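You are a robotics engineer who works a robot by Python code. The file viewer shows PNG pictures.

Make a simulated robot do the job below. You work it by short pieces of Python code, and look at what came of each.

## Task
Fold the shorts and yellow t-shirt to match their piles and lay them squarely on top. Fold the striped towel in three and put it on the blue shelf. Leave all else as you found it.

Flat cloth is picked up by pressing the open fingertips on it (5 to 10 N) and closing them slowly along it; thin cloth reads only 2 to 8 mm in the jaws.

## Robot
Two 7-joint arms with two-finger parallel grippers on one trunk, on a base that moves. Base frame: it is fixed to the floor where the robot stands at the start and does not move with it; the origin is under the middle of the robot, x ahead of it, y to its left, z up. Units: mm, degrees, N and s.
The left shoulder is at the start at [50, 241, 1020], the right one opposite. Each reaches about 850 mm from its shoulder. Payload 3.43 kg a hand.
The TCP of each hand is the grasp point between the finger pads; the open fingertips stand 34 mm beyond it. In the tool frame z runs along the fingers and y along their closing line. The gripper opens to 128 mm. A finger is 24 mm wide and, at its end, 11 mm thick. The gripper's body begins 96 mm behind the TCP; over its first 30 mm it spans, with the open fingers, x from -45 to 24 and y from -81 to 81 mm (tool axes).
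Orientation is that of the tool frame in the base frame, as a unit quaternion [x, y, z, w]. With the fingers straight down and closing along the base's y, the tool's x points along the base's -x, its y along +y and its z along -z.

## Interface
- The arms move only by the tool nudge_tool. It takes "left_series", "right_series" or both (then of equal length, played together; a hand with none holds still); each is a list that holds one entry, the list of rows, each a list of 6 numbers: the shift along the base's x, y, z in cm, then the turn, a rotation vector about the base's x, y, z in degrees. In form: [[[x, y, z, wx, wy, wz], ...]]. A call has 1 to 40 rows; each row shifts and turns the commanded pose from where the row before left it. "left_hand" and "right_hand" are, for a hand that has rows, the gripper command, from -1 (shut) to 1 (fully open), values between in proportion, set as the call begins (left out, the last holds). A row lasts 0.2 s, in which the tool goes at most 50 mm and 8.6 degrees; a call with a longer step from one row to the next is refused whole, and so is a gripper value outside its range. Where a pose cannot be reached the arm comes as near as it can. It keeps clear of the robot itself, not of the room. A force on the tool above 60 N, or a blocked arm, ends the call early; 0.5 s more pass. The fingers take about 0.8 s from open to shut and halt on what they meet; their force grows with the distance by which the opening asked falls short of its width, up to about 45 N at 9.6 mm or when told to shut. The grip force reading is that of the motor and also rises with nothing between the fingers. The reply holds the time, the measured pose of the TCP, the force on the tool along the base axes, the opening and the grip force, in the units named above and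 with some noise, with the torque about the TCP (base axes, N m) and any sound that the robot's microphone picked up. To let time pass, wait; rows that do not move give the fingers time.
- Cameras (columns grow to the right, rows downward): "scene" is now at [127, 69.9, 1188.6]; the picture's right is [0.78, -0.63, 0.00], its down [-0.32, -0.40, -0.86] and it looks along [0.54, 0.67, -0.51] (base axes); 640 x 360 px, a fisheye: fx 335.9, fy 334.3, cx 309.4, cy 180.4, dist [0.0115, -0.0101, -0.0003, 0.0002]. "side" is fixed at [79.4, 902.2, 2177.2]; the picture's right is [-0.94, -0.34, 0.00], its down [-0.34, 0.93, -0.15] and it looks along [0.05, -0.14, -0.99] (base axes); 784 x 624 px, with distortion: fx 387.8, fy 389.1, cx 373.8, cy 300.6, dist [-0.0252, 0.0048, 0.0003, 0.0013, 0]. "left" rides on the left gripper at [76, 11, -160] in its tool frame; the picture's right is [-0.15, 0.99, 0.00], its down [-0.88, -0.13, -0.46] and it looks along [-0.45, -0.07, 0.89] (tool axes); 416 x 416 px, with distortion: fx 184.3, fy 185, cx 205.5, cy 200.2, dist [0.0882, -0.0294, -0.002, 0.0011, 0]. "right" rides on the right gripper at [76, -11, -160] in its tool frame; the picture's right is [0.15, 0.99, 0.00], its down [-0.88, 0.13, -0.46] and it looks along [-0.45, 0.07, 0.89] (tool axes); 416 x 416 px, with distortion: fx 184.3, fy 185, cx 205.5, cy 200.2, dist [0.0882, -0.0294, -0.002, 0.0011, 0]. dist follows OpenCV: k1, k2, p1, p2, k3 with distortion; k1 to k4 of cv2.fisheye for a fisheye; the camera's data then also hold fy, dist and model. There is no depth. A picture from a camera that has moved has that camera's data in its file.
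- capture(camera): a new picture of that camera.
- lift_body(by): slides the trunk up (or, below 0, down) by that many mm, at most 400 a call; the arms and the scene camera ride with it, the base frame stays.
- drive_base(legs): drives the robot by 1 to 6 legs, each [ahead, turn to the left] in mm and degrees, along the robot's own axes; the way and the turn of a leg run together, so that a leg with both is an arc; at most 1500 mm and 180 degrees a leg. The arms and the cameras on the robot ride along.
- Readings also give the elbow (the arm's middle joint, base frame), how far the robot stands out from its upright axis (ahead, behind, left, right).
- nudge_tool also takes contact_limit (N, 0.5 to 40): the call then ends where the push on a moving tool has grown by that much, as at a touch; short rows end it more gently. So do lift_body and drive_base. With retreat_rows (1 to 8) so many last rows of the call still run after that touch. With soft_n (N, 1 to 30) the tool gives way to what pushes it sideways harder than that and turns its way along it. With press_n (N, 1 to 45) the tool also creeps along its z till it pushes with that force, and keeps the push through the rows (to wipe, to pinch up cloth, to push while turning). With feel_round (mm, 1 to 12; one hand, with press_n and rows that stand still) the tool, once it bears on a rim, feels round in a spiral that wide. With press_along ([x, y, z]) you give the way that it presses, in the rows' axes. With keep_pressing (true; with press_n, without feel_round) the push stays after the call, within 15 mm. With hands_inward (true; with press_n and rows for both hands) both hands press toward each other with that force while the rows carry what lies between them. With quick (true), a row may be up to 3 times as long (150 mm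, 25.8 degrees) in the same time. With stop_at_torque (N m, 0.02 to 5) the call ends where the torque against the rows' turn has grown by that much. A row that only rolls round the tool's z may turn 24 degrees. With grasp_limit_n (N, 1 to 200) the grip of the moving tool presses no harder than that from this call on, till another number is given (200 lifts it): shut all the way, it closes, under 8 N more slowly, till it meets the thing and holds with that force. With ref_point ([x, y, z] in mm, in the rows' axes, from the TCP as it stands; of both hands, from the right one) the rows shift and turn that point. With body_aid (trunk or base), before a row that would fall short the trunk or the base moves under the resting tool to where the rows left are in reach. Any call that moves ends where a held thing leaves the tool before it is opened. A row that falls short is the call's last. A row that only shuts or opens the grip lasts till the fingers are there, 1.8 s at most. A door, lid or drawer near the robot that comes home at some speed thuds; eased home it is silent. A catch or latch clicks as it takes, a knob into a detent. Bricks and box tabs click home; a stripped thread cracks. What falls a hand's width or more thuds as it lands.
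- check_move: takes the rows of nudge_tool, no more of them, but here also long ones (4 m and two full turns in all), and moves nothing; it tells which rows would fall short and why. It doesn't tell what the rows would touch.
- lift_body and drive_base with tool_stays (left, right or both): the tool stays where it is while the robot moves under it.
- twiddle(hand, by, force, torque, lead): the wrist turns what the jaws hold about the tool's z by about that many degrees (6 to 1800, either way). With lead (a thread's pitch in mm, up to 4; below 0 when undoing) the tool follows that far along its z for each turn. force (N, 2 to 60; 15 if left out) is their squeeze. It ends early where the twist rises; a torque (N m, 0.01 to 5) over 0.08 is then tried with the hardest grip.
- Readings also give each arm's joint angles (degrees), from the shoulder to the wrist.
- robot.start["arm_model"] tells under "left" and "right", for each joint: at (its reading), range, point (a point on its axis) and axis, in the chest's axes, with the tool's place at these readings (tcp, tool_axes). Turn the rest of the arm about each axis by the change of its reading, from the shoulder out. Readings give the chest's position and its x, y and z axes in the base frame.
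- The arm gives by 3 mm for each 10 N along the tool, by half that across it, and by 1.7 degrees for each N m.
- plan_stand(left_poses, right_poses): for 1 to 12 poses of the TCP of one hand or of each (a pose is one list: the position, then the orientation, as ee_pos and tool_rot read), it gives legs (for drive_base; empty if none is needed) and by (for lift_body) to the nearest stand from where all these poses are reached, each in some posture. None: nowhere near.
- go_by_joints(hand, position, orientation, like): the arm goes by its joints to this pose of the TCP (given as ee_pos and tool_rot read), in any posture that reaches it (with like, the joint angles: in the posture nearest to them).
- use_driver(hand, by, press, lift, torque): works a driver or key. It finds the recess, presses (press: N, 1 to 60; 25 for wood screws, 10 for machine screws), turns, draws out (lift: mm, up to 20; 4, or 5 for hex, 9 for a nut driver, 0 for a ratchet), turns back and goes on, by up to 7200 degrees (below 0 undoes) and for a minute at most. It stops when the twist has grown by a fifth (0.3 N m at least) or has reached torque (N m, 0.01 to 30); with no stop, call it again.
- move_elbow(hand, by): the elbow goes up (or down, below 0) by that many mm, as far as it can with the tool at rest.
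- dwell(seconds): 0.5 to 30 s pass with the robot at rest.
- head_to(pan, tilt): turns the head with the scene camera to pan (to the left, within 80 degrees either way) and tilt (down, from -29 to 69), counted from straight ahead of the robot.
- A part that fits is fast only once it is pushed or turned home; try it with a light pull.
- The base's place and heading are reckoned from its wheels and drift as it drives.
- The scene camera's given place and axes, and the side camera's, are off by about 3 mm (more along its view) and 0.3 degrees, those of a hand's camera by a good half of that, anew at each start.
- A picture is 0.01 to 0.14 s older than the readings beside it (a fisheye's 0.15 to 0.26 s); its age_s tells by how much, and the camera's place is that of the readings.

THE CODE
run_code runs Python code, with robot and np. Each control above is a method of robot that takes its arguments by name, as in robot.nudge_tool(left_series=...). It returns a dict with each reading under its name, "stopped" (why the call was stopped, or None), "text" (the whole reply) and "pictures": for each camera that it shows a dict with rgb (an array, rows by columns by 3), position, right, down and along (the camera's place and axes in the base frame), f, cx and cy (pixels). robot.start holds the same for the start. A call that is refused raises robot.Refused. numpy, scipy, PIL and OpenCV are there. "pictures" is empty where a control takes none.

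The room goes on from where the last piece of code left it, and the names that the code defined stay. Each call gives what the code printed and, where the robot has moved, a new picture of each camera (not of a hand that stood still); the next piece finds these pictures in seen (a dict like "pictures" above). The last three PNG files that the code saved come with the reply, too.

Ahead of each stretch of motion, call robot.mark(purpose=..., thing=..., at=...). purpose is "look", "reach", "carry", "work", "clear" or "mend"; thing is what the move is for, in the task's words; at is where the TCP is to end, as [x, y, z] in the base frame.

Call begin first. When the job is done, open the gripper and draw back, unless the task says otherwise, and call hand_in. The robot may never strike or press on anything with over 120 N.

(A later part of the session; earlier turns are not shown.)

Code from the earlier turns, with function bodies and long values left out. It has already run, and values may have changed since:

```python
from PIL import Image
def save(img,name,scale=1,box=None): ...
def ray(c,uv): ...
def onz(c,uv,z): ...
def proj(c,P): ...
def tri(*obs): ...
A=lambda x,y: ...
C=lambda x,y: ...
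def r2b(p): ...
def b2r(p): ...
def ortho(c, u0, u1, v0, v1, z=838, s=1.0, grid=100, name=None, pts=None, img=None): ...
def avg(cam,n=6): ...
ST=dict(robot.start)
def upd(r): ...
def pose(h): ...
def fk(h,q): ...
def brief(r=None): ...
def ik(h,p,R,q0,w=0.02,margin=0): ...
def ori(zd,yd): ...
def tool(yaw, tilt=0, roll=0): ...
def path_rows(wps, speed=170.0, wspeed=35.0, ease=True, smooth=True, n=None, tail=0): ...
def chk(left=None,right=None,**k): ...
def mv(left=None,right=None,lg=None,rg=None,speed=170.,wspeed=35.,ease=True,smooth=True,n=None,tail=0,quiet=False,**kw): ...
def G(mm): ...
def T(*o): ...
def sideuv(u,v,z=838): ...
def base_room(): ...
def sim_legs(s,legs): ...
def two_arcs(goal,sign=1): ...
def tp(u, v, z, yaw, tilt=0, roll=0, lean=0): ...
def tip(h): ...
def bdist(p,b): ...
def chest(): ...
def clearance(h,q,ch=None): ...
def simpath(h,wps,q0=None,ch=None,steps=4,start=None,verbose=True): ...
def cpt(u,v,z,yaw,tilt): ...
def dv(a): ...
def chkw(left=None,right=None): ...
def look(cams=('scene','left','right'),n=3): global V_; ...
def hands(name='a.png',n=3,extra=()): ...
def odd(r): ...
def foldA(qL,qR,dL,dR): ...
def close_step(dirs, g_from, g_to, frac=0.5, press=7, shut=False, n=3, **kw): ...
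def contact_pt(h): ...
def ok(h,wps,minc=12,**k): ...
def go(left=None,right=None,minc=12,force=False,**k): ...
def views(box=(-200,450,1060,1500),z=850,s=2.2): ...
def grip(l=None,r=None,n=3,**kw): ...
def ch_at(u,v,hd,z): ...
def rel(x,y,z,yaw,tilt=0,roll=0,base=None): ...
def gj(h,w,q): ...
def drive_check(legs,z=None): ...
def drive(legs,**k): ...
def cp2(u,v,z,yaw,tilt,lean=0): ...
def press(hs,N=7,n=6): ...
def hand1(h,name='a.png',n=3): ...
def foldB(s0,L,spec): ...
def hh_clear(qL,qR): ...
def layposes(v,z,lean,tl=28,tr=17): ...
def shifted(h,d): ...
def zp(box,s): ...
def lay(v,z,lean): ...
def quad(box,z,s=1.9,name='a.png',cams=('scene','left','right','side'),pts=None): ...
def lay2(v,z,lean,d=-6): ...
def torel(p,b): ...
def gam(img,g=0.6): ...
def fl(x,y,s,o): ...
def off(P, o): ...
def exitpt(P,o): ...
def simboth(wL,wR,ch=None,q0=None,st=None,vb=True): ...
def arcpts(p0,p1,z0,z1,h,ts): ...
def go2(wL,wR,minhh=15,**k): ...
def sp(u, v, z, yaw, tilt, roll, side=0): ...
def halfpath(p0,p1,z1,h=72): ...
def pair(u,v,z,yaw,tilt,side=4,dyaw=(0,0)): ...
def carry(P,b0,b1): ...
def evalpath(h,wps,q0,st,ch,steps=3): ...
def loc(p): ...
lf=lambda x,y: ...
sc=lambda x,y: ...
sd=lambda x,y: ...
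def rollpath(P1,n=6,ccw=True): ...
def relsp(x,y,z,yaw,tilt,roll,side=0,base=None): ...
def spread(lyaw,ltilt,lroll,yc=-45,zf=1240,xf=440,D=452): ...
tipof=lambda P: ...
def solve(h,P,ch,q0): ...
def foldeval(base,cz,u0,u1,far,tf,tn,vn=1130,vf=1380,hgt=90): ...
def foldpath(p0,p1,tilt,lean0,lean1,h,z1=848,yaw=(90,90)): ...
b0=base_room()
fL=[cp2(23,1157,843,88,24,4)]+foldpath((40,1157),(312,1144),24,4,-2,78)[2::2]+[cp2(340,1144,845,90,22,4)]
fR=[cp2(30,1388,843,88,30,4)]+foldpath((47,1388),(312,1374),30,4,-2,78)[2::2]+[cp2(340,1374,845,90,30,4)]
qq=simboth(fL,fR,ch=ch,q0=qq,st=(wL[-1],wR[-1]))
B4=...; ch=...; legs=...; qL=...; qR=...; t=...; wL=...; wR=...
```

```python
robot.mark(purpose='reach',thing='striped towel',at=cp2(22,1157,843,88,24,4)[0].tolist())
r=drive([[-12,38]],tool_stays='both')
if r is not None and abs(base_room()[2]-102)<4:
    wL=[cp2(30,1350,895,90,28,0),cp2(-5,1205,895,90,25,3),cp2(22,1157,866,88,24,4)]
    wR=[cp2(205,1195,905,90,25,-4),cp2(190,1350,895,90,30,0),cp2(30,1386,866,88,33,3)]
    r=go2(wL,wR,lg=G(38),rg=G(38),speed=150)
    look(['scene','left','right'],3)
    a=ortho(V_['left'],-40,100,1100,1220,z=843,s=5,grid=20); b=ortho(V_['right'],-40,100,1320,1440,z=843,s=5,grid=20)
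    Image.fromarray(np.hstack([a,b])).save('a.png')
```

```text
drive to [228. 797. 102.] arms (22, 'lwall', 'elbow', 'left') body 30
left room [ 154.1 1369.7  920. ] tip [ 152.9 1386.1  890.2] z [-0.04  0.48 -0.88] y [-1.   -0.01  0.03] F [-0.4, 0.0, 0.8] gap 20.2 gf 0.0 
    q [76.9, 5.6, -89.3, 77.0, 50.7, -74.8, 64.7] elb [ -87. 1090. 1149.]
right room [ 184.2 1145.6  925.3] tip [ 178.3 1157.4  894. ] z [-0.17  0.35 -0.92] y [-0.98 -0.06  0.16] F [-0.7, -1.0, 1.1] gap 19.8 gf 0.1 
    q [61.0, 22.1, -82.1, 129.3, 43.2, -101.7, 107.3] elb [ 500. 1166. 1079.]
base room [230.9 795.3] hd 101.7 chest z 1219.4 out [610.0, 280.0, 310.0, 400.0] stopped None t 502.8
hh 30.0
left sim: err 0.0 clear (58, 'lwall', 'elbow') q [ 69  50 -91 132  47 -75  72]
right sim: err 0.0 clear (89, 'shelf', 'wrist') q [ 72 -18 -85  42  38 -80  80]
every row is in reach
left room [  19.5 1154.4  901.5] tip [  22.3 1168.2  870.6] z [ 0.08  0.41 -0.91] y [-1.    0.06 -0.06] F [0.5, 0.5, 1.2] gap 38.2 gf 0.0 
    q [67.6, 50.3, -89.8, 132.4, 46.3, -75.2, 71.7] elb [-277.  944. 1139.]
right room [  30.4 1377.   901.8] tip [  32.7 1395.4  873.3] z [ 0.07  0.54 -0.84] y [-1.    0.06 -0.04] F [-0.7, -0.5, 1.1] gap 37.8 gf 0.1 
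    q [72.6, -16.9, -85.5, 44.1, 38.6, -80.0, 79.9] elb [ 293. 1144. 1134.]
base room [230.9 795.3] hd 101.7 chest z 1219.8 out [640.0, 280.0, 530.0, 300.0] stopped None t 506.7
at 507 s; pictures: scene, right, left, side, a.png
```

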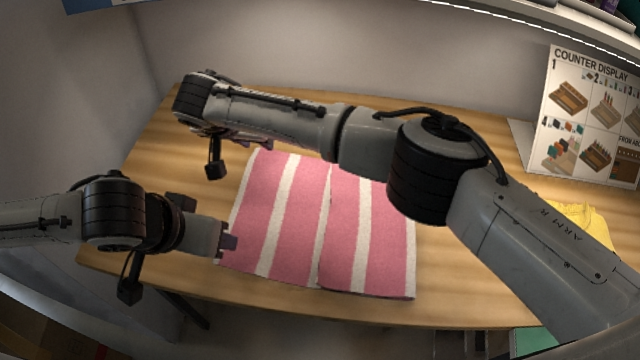

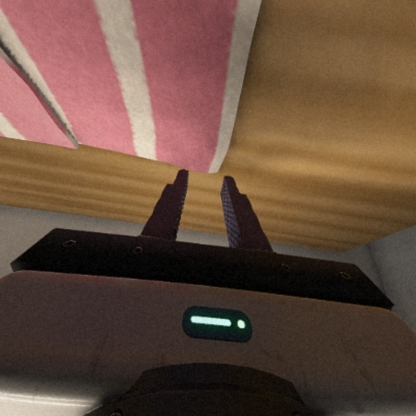

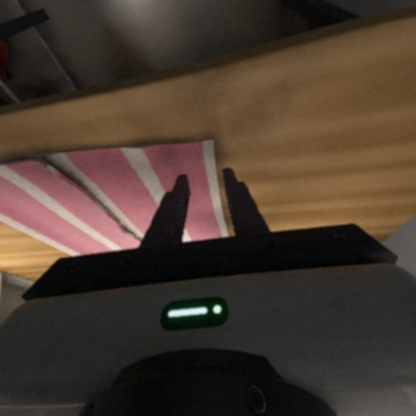

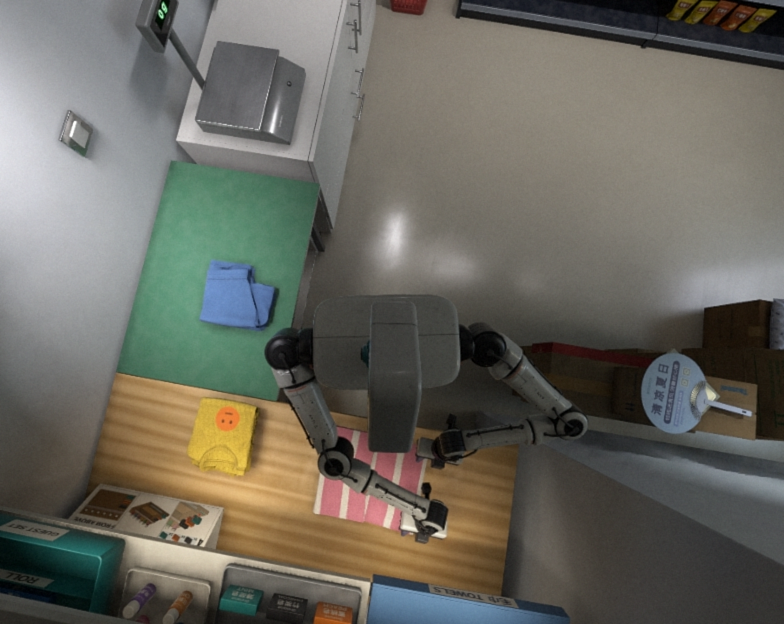

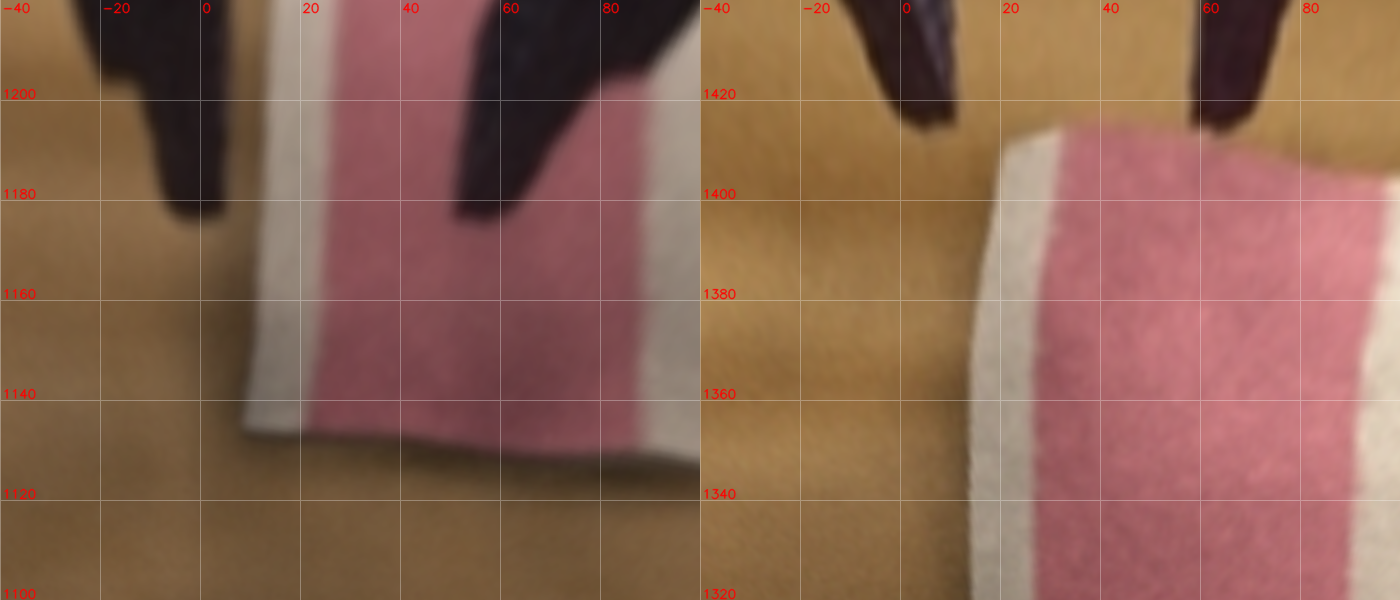

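```python
r=go2([cp2(25.5,1155,845,87,24,4)],[cp2(31,1385,845,86,33,3.5)],speed=50,quiet=True)
if r is not None:
    r=press(['left','right'],7,5); print(contact_pt('left').round(1),contact_pt('right').round(1))
    dd={'left':-3,'right':-4}
    r=close_step(dd,38,25); r=close_step(dd,25,13); r=close_step(dd,13,3,shut=True,n=6,grasp_limit_n=35)
    brief(); print(contact_pt('left').round(1),contact_pt('right').round(1))
    hands(n=2,extra=('scene',))
    ortho(V_['scene'],-60,600,1040,1460,z=845,s=2,grid=50,name='b.png')
```

```text
hh 30.0
left sim: err 0.0 clear (75, 'lwall', 'elbow') q [ 65  50 -92 131  43 -73  71]
right sim: err 0.0 clear (97, 'shelf', 'wrist') q [ 71 -21 -87  36  38 -77  81]
right hand would fall short: row 1 (row 1: the arm would meet the robot's body; short by 22.0 mm and 3.0 degrees; the last pose is in reach with the trunk moved by -100.0 mm; with body_aid the robot looks for a place from which the rows are in reach)
NOT MOVED
at 507 s; pictures: scene, side
```

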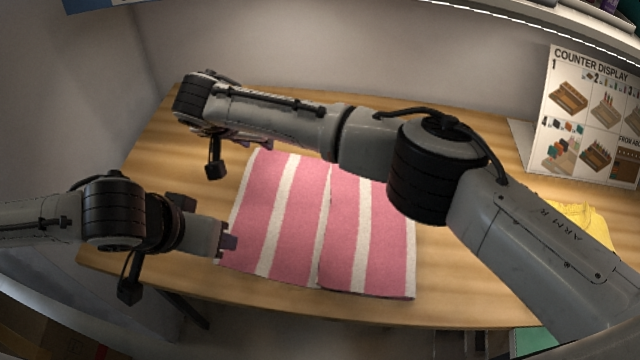

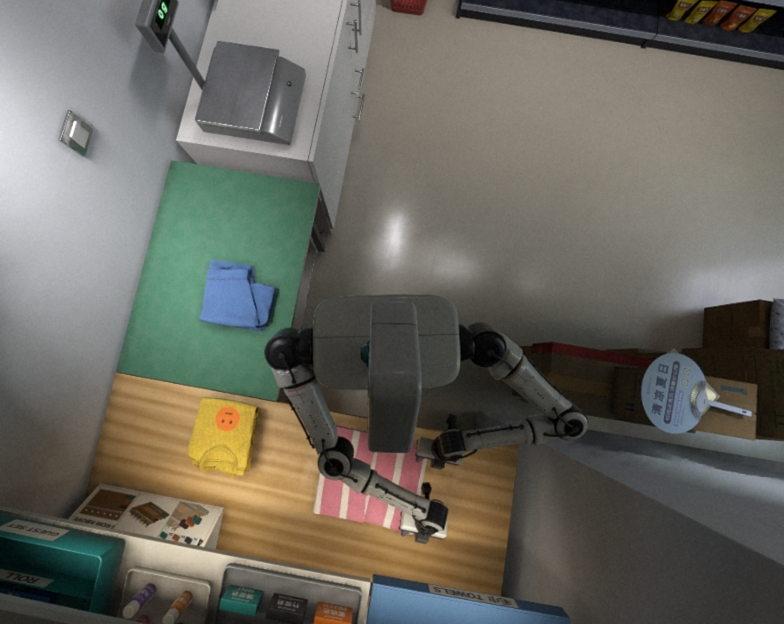

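```python
for y,t,l in[(90,33,3),(90,35,2.5),(92,35,2.5),(92,37,2)]:
    print(y,t,l); chkw([cp2(25.5,1155,840,87,24,4)],[cp2(31,1385,840,y,t,l)]); simboth([cp2(25.5,1155,840,87,24,4)],[cp2(31,1385,840,y,t,l)],vb=False)
```

```text
90 33 3
right hand would fall short: row 1 (row 1: the arm would meet the robot's body; short by 18.0 mm and 1.0 degrees; the last pose is in reach with the trunk moved by -100.0 mm; with body_aid the robot looks for a place from which the rows are in reach)
   hh 31.0 dist 224
90 35 2.5
every row is in reach
   hh 27.0 dist 223
92 35 2.5
every row is in reach
   hh 27.0 dist 222
92 37 2
every row is in reach
   hh 23.0 dist 221
at 507 s; pictures: scene, side
```

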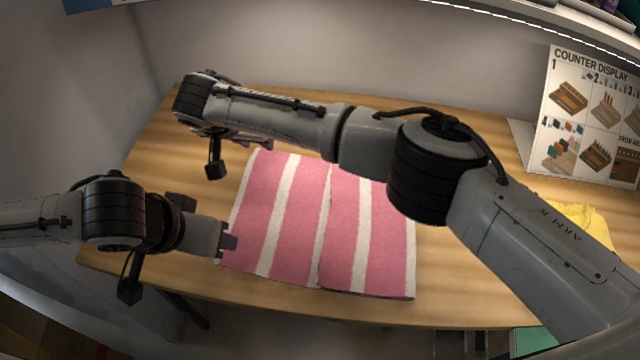

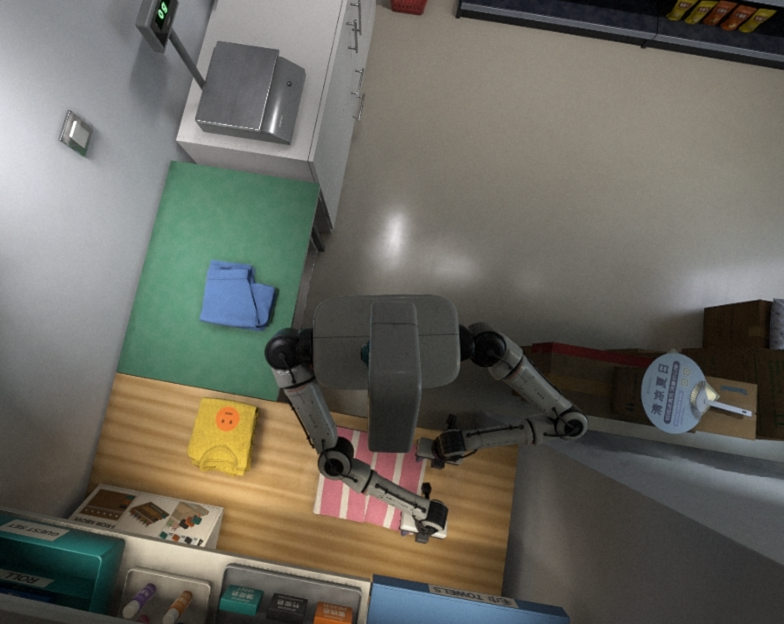

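```python
r=go2([cp2(25.5,1155,845,87,25,4)],[cp2(31,1385,845,91,35,2.7)],speed=50,quiet=True)
if r is not None:
    r=press(['left','right'],7,5); print(contact_pt('left').round(1),contact_pt('right').round(1))
    dd={'left':-3,'right':0}
    r=close_step(dd,38,25); r=close_step(dd,25,13); r=close_step(dd,13,3,shut=True,n=6,grasp_limit_n=35)
    brief(); print(contact_pt('left').round(1),contact_pt('right').round(1))
    hands(n=2,extra=('scene',))
    ortho(V_['scene'],-60,600,1040,1460,z=845,s=2,grid=50,name='b.png')
```

```text
hh 29.0
left sim: err 0.0 clear (76, 'lwall', 'elbow') q [ 65  50 -92 132  41 -73  72]
right sim: err 0.0 clear (98, 'bench', 'body') q [ 70 -15 -88  47  36 -77  81]
every row is in reach
[  25.8 1154.9  841.5] [  31.  1385.   841.7]
left room [  39.9 1151.1  878.2] tip [  43.1 1165.4  847.5] z [ 0.09  0.42 -0.9 ] y [-0.99  0.08 -0.06] F [-1.6, -0.2, 5.9] gap 4.0 gf 45.0 
    q [64.9, 46.6, -92.7, 131.1, 40.1, -74.5, 74.4] elb [-265.  955. 1122.]
right room [  45.8 1374.7  877.1] tip [  46.9 1394.5  849.5] z [ 0.03  0.58 -0.81] y [-1.    0.01 -0.03] F [-2.3, -1.8, 7.8] gap 4.0 gf 34.1 
    q [69.2, -11.0, -87.9, 53.4, 34.1, -78.4, 82.9] elb [ 322. 1152. 1113.]
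base room [230.9 795.2] hd 101.7 chest z 1218.9 out [640.0, 280.0, 510.0, 300.0] stopped None t 512.6
[  42.5 1154.6  842.4] [  47.  1384.8  842.5]
at 513 s; pictures: scene, right, left, side, a.png, b.png
```

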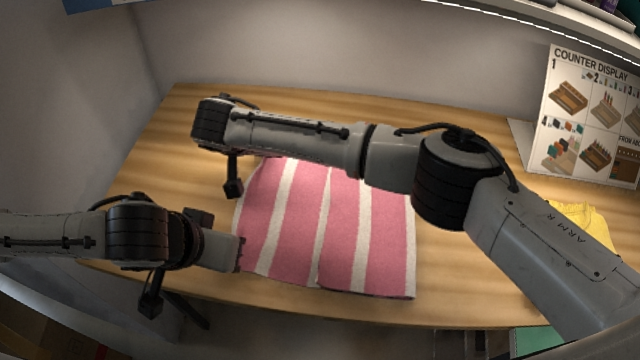

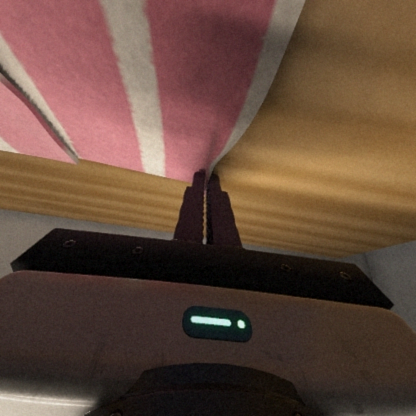

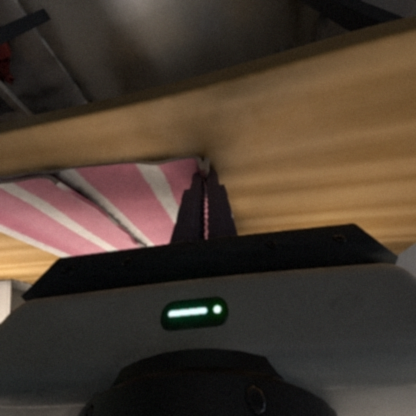

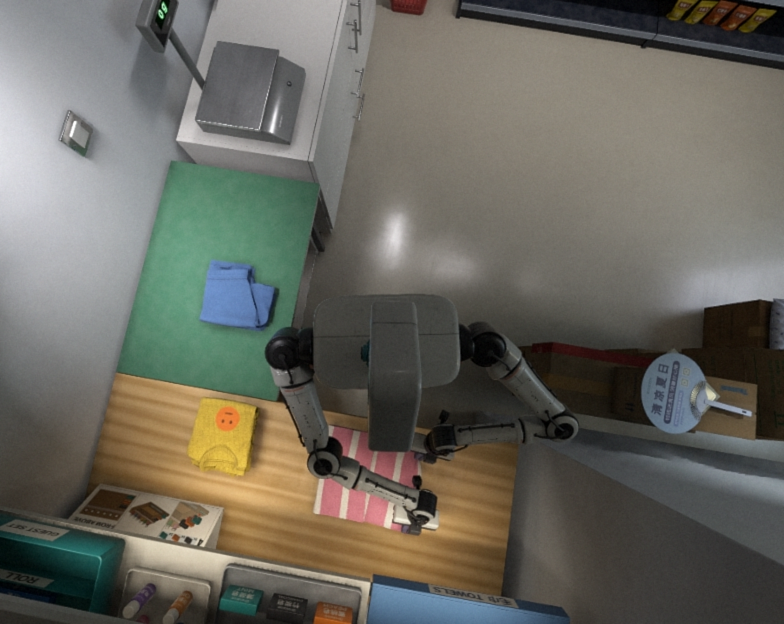

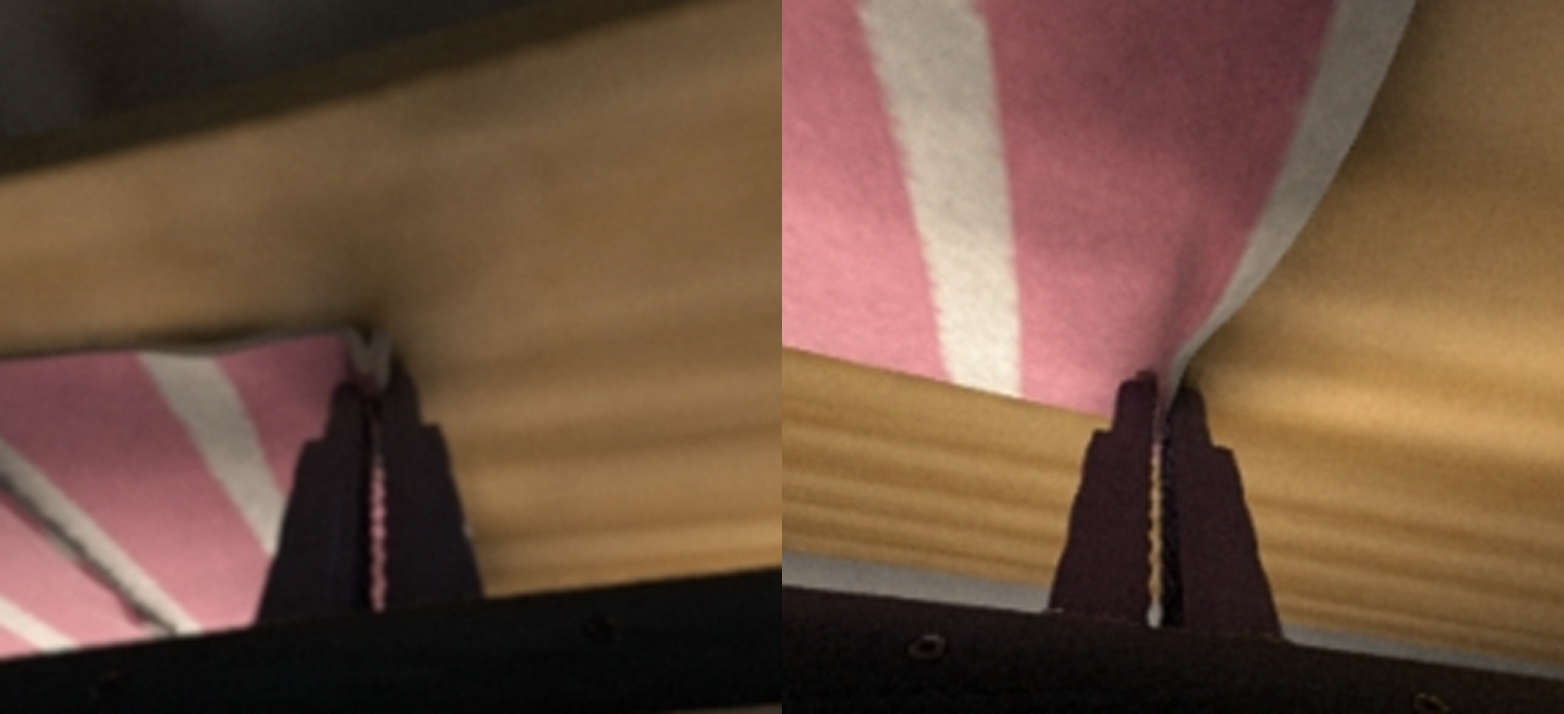

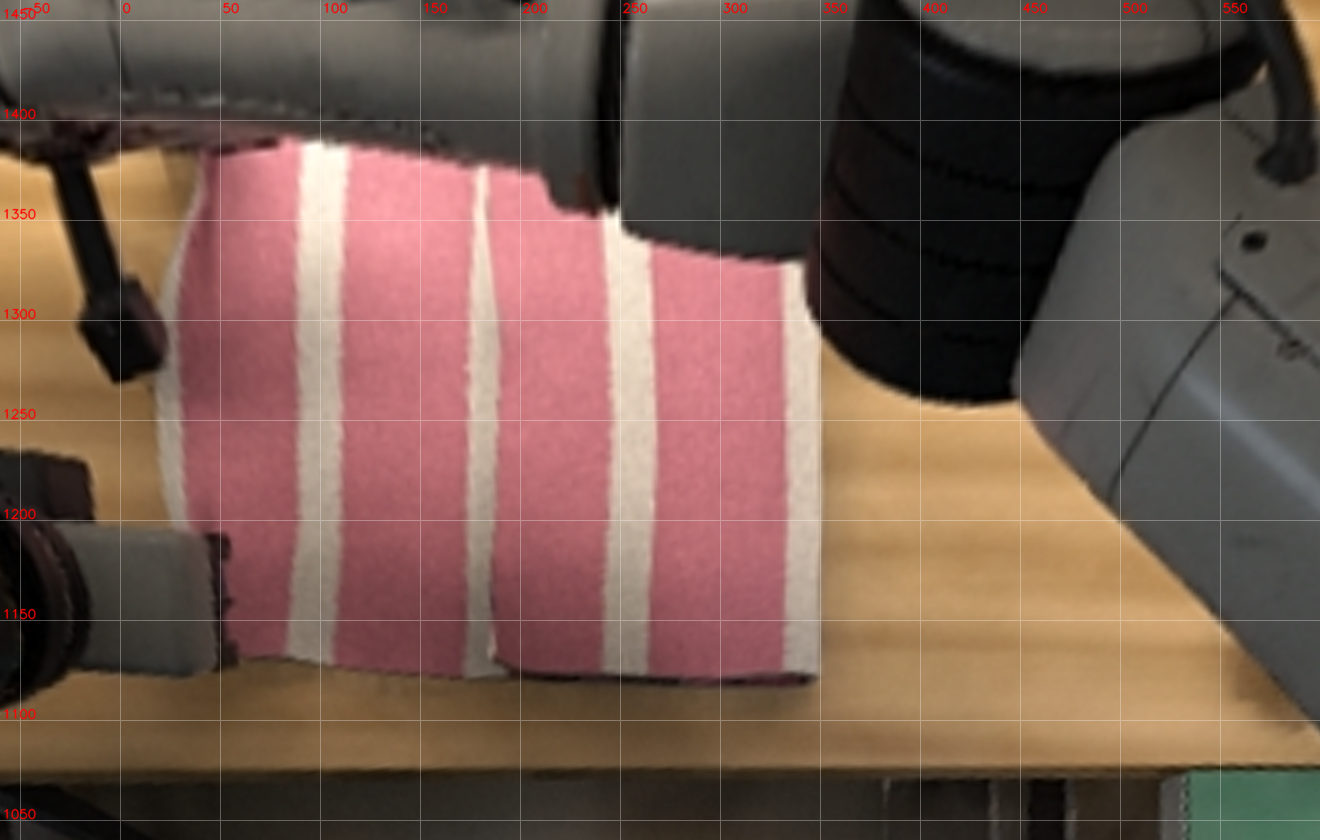

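```python
fL=foldpath((42.5,1155),(309,1143),25,4,1,80,z1=857,yaw=(87,89)); fR=foldpath((47,1385),(311,1373),34,2.5,0,80,z1=857,yaw=(91,92))
robot.mark(purpose='work',thing='striped towel',at=fR[-1][0].tolist())
r=go2(fL,fR,speed=110)
look(['scene','left','right','side'],3)
ortho(V_['scene'],-60,600,1040,1460,z=848,s=2,grid=50,name='a.png')
a=ortho(V_['left'],130,400,1080,1280,z=848,s=2.8,grid=20); b=ortho(V_['right'],130,400,1240,1440,z=848,s=2.8,grid=20)
Image.fromarray(np.hstack([a,b])).save('b.png')
```

```text
hh 31.0
left sim: err 0.0 clear (65, 'lwall', 'elbow') q [ 68 -11 -97 101  43 -95  99]
right sim: err 0.0 clear (70, 'shelf', 'wrist') q [ 65  42 -84 108  36 -78  80]
every row is in reach
left room [ 308.3 1139.1  890.2] tip [ 309.2 1153.2  859.3] z [ 0.03  0.41 -0.91] y [-1.    0.03 -0.02] F [-2.4, 1.0, 1.3] gap 4.0 gf 44.5 
    q [66.9, -10.8, -96.5, 101.2, 43.0, -95.5, 98.2] elb [   4. 1082. 1099.]
right room [ 312.2 1364.9  889.5] tip [ 311.9 1383.5  861.1] z [-0.01  0.55 -0.84] y [-1.   -0.03 -0.01] F [-0.6, -1.1, 3.7] gap 4.0 gf 34.6 
    q [64.7, 42.1, -83.4, 107.4, 36.2, -78.3, 79.4] elb [ 600. 1148. 1117.]
base room [230.9 795.3] hd 101.7 chest z 1219.2 out [570.0, 280.0, 300.0, 500.0] stopped None t 516.6
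at 517 s; pictures: scene, right, left, side, a.png, b.png
```

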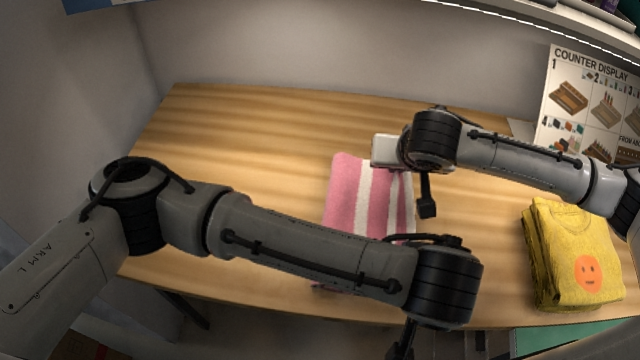

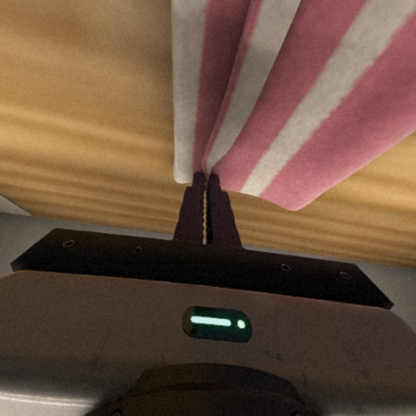

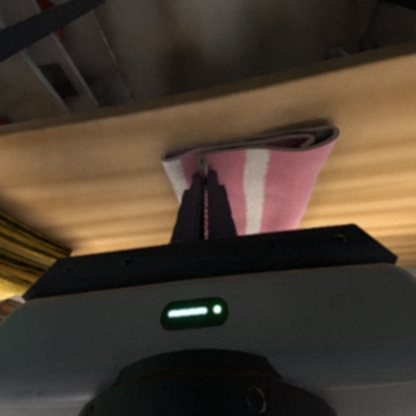

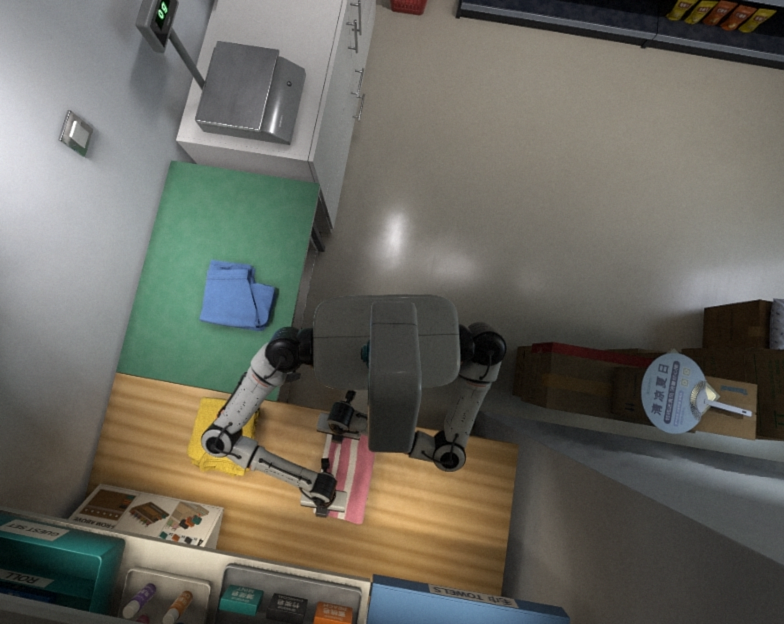

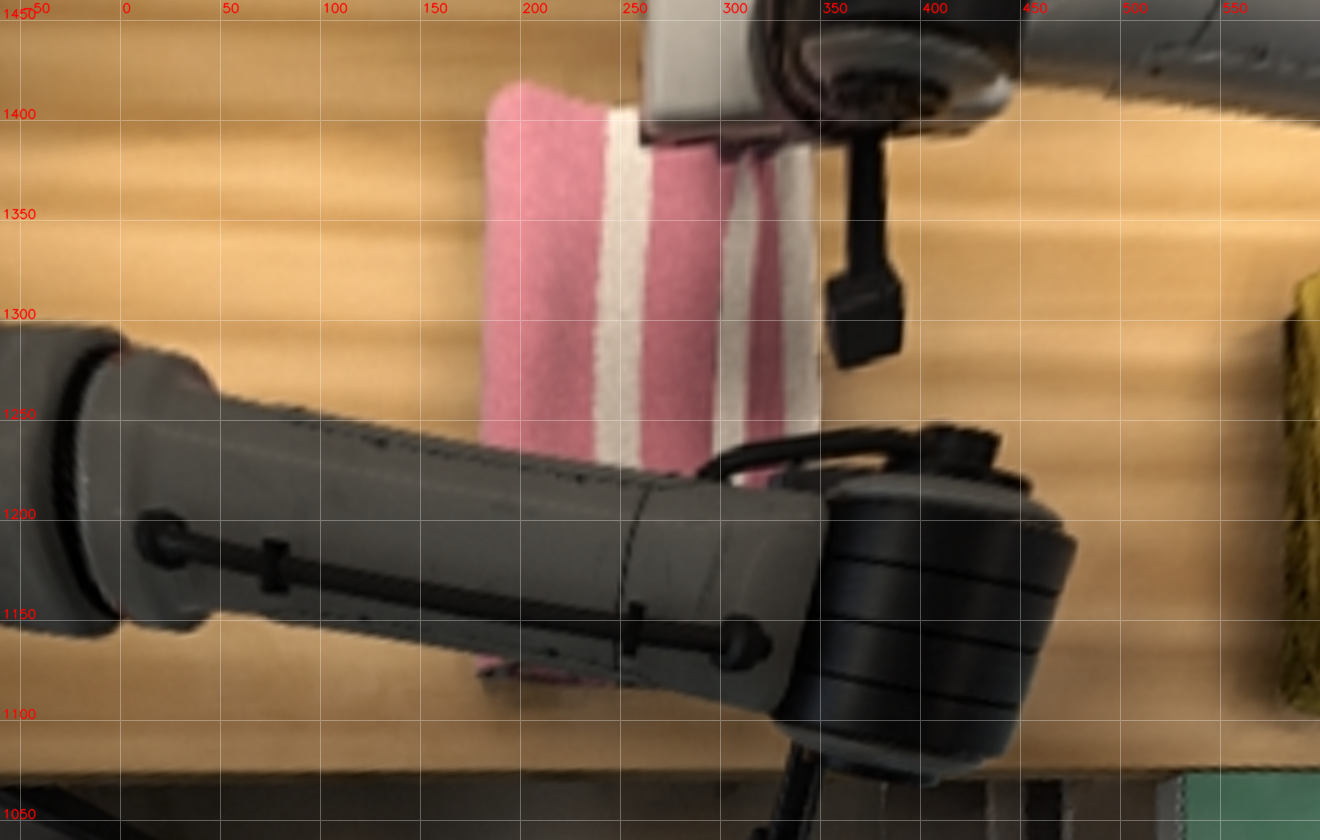

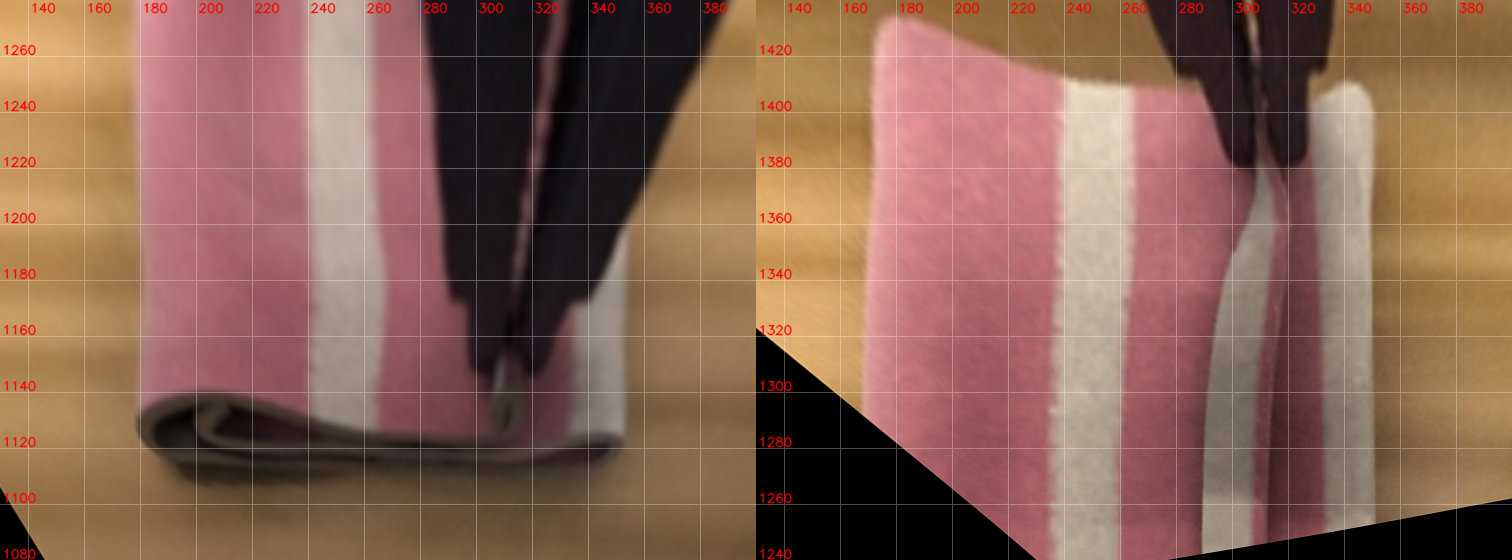

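```python
look(['left'],8)
im=gam(V_['left']['rgb'],0.55)[::-1,::-1]
save(np.ascontiguousarray(im),'a.png',7,(60,225,270,320))
```

```text
at 517 s; pictures: a.png
```

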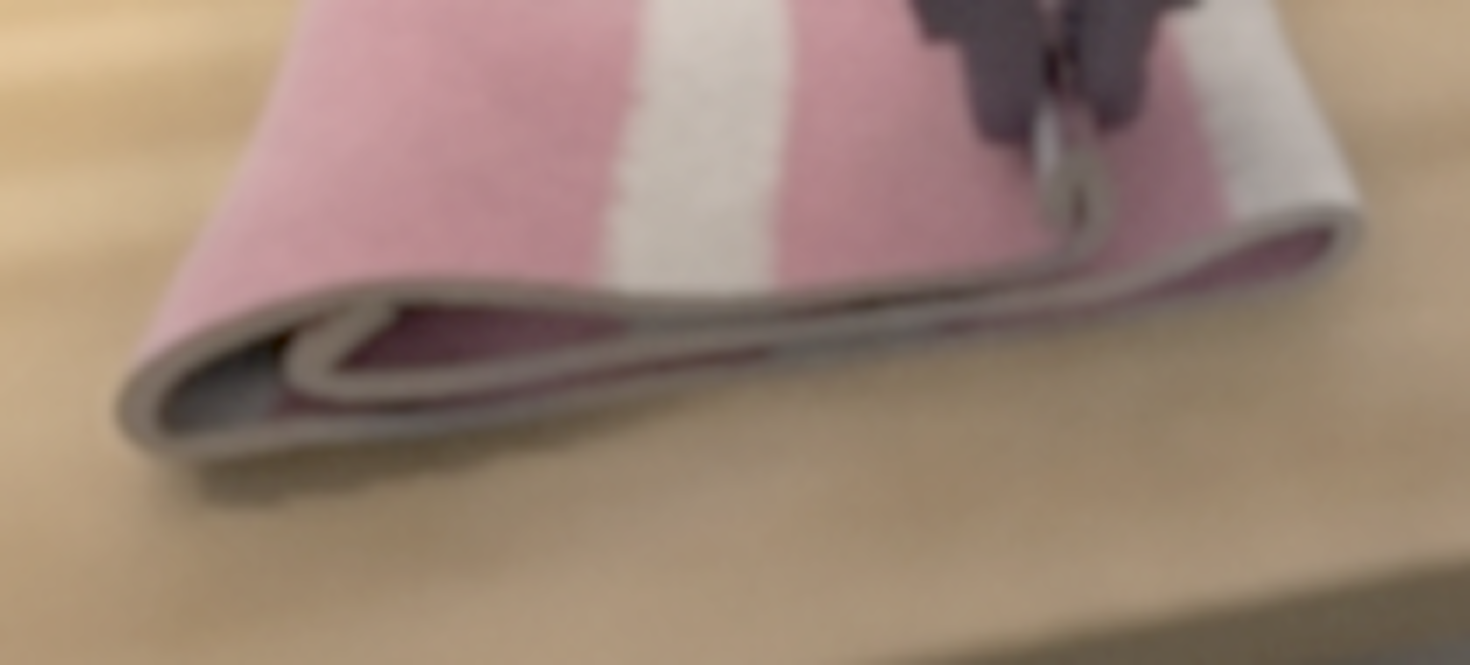

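```python
pts=[(270,863),(228,885),(200,925),(205,960)]
wL=[cp2(u,1145,z,89,25,1) for u,z in pts]; wR=[cp2(u+2,1375,z,92,34,0) for u,z in pts]
robot.mark(purpose='mend',thing='striped towel',at=wR[-1][0].tolist())
r=go2(wL,wR,speed=80)
look(['left','right'],5)
a=np.ascontiguousarray(gam(V_['left']['rgb'],0.55)[::-1,::-1]); b=np.ascontiguousarray(gam(V_['right']['rgb'],0.7)[::-1,::-1])
save(a,'a.png',4.5,(90,200,330,400)); save(b,'b.png',4.5,(90,200,330,400))
```

```text
hh 31.0
left sim: err 0.0 clear (127, 'bench', 'body') q [  77    7  -83  123   57 -104   96]
right sim: err 0.0 clear (65, 'shelf', 'neck') q [ 76  24 -78 101  44 -93  80]
every row is in reach
left room [ 204.6 1141.1  995.8] tip [ 205.4 1155.5  965. ] z [ 0.02  0.42 -0.91] y [-1.    0.03 -0.02] F [0.0, -0.7, -1.6] gap 4.0 gf 45.0 
    q [83.2, 7.1, -87.1, 123.0, 60.6, -99.3, 99.5] elb [ -96. 1094. 1183.]
right room [ 207.9 1365.7  995.2] tip [ 207.  1384.6  967. ] z [-0.03  0.56 -0.83] y [-1.   -0.04  0.01] F [-0.6, -0.9, 0.9] gap 4.0 gf 33.9 
    q [75.4, 24.6, -77.3, 100.9, 44.4, -93.3, 79.8] elb [ 509. 1191. 1150.]
base room [230.9 795.3] hd 101.7 chest z 1218.4 out [590.0, 280.0, 320.0, 410.0] stopped None t 519.9
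at 520 s; pictures: scene, right, left, side, a.png, b.png
```

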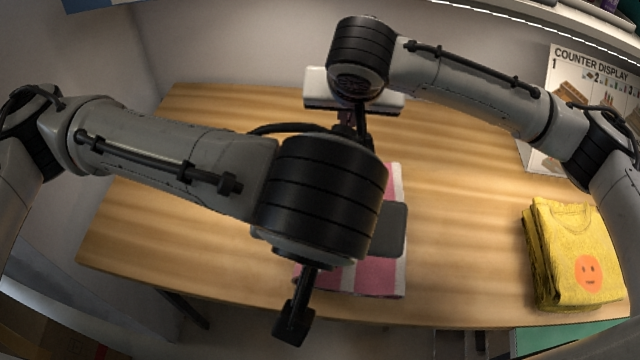

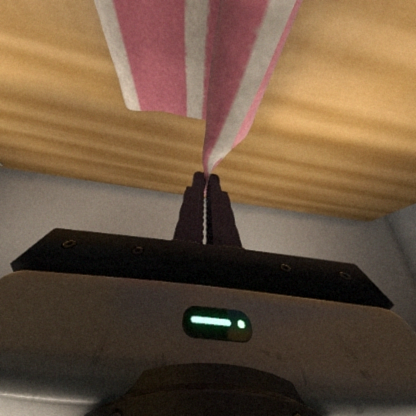

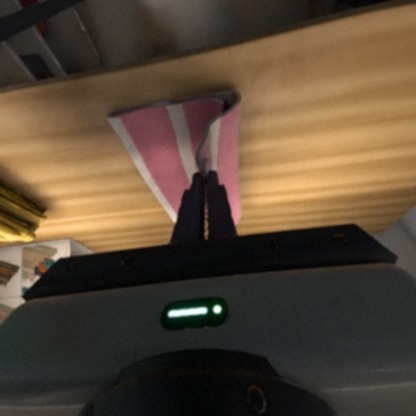

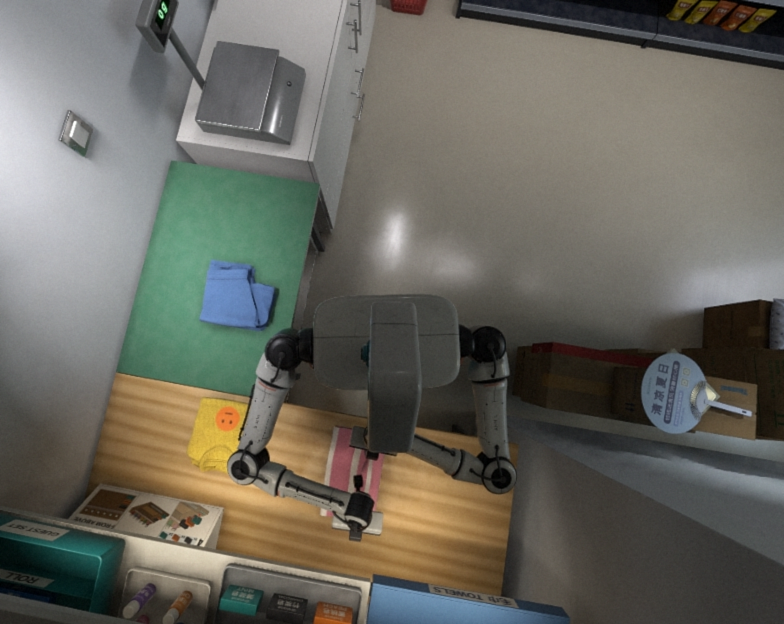

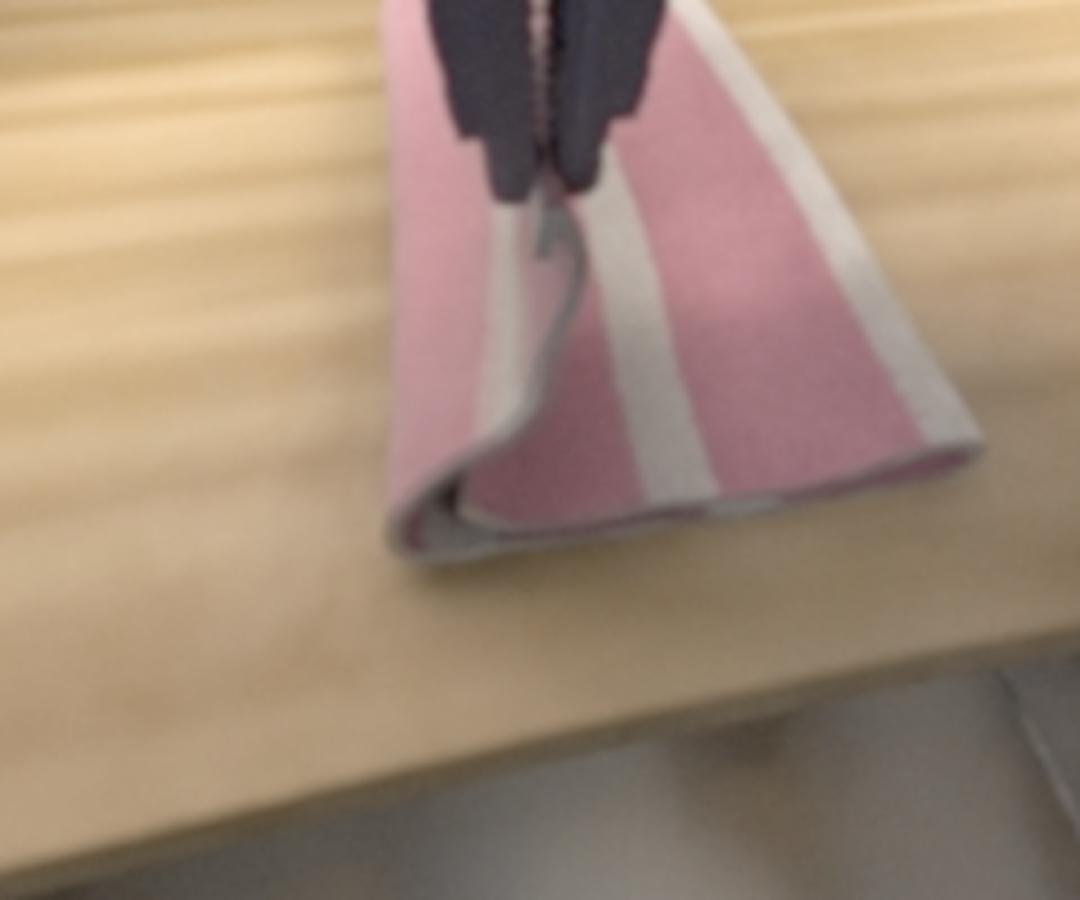

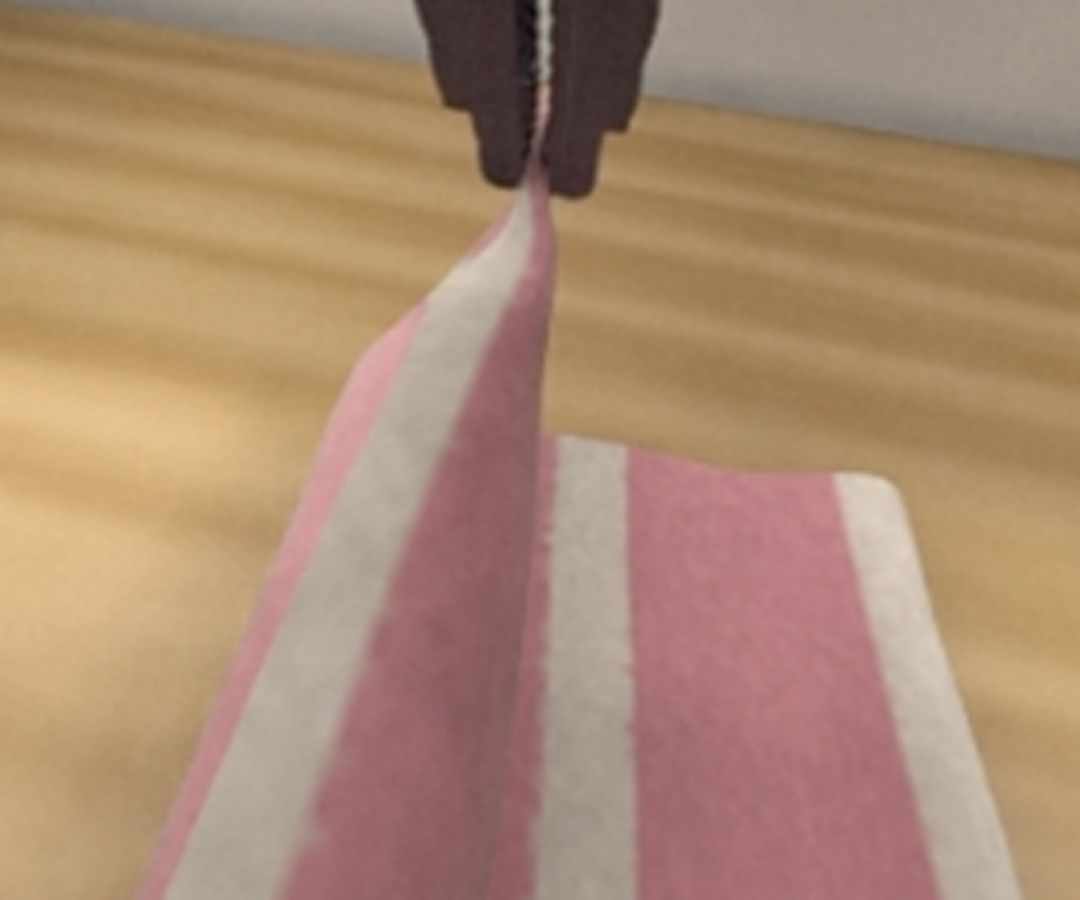

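```python
pts=[(237,968),(270,942),(293,905),(303,878),(305,858)]
wL=[cp2(u,1143.5,z,89,25,1) for u,z in pts]; wR=[cp2(u+2,1373,z,92,34,0) for u,z in pts]
robot.mark(purpose='work',thing='striped towel',at=wR[-1][0].tolist())
r=go2(wL,wR,speed=80)
look(['left','right','scene'],5)
a=np.ascontiguousarray(gam(V_['left']['rgb'],0.55)[::-1,::-1]); save(a,'a.png',7,(60,225,270,320))
a=ortho(V_['left'],130,400,1080,1280,z=848,s=2.8,grid=20); b=ortho(V_['right'],130,400,1240,1440,z=848,s=2.8,grid=20)
Image.fromarray(np.hstack([a,b])).save('b.png')
```

```text
hh 30.0
left sim: err 0.0 clear (126, 'bench', 'body') q [  75  -11 -101  102   49  -91  104]
right sim: err 0.0 clear (62, 'shelf', 'neck') q [ 64  42 -82 108  35 -79  79]
every row is in reach
left room [ 304.8 1139.7  893.8] tip [ 305.7 1154.1  863. ] z [ 0.03  0.42 -0.91] y [-1.    0.02 -0.02] F [-1.1, 0.6, 1.0] gap 4.0 gf 45.2 
    q [75.6, -11.6, -101.7, 102.3, 49.7, -89.9, 104.4] elb [   6. 1096. 1141.]
right room [ 307.4 1364.2  892.7] tip [ 306.9 1383.4  864.6] z [-0.02  0.56 -0.83] y [-1.   -0.04 -0.01] F [-0.5, -2.7, 1.6] gap 4.0 gf 34.3 
    q [63.4, 41.5, -81.8, 107.9, 34.6, -79.3, 79.1] elb [ 599. 1147. 1112.]
base room [230.9 795.3] hd 101.7 chest z 1219.1 out [570.0, 280.0, 300.0, 490.0] stopped None t 523.1
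at 523 s; pictures: scene, right, left, side, a.png, b.png
```

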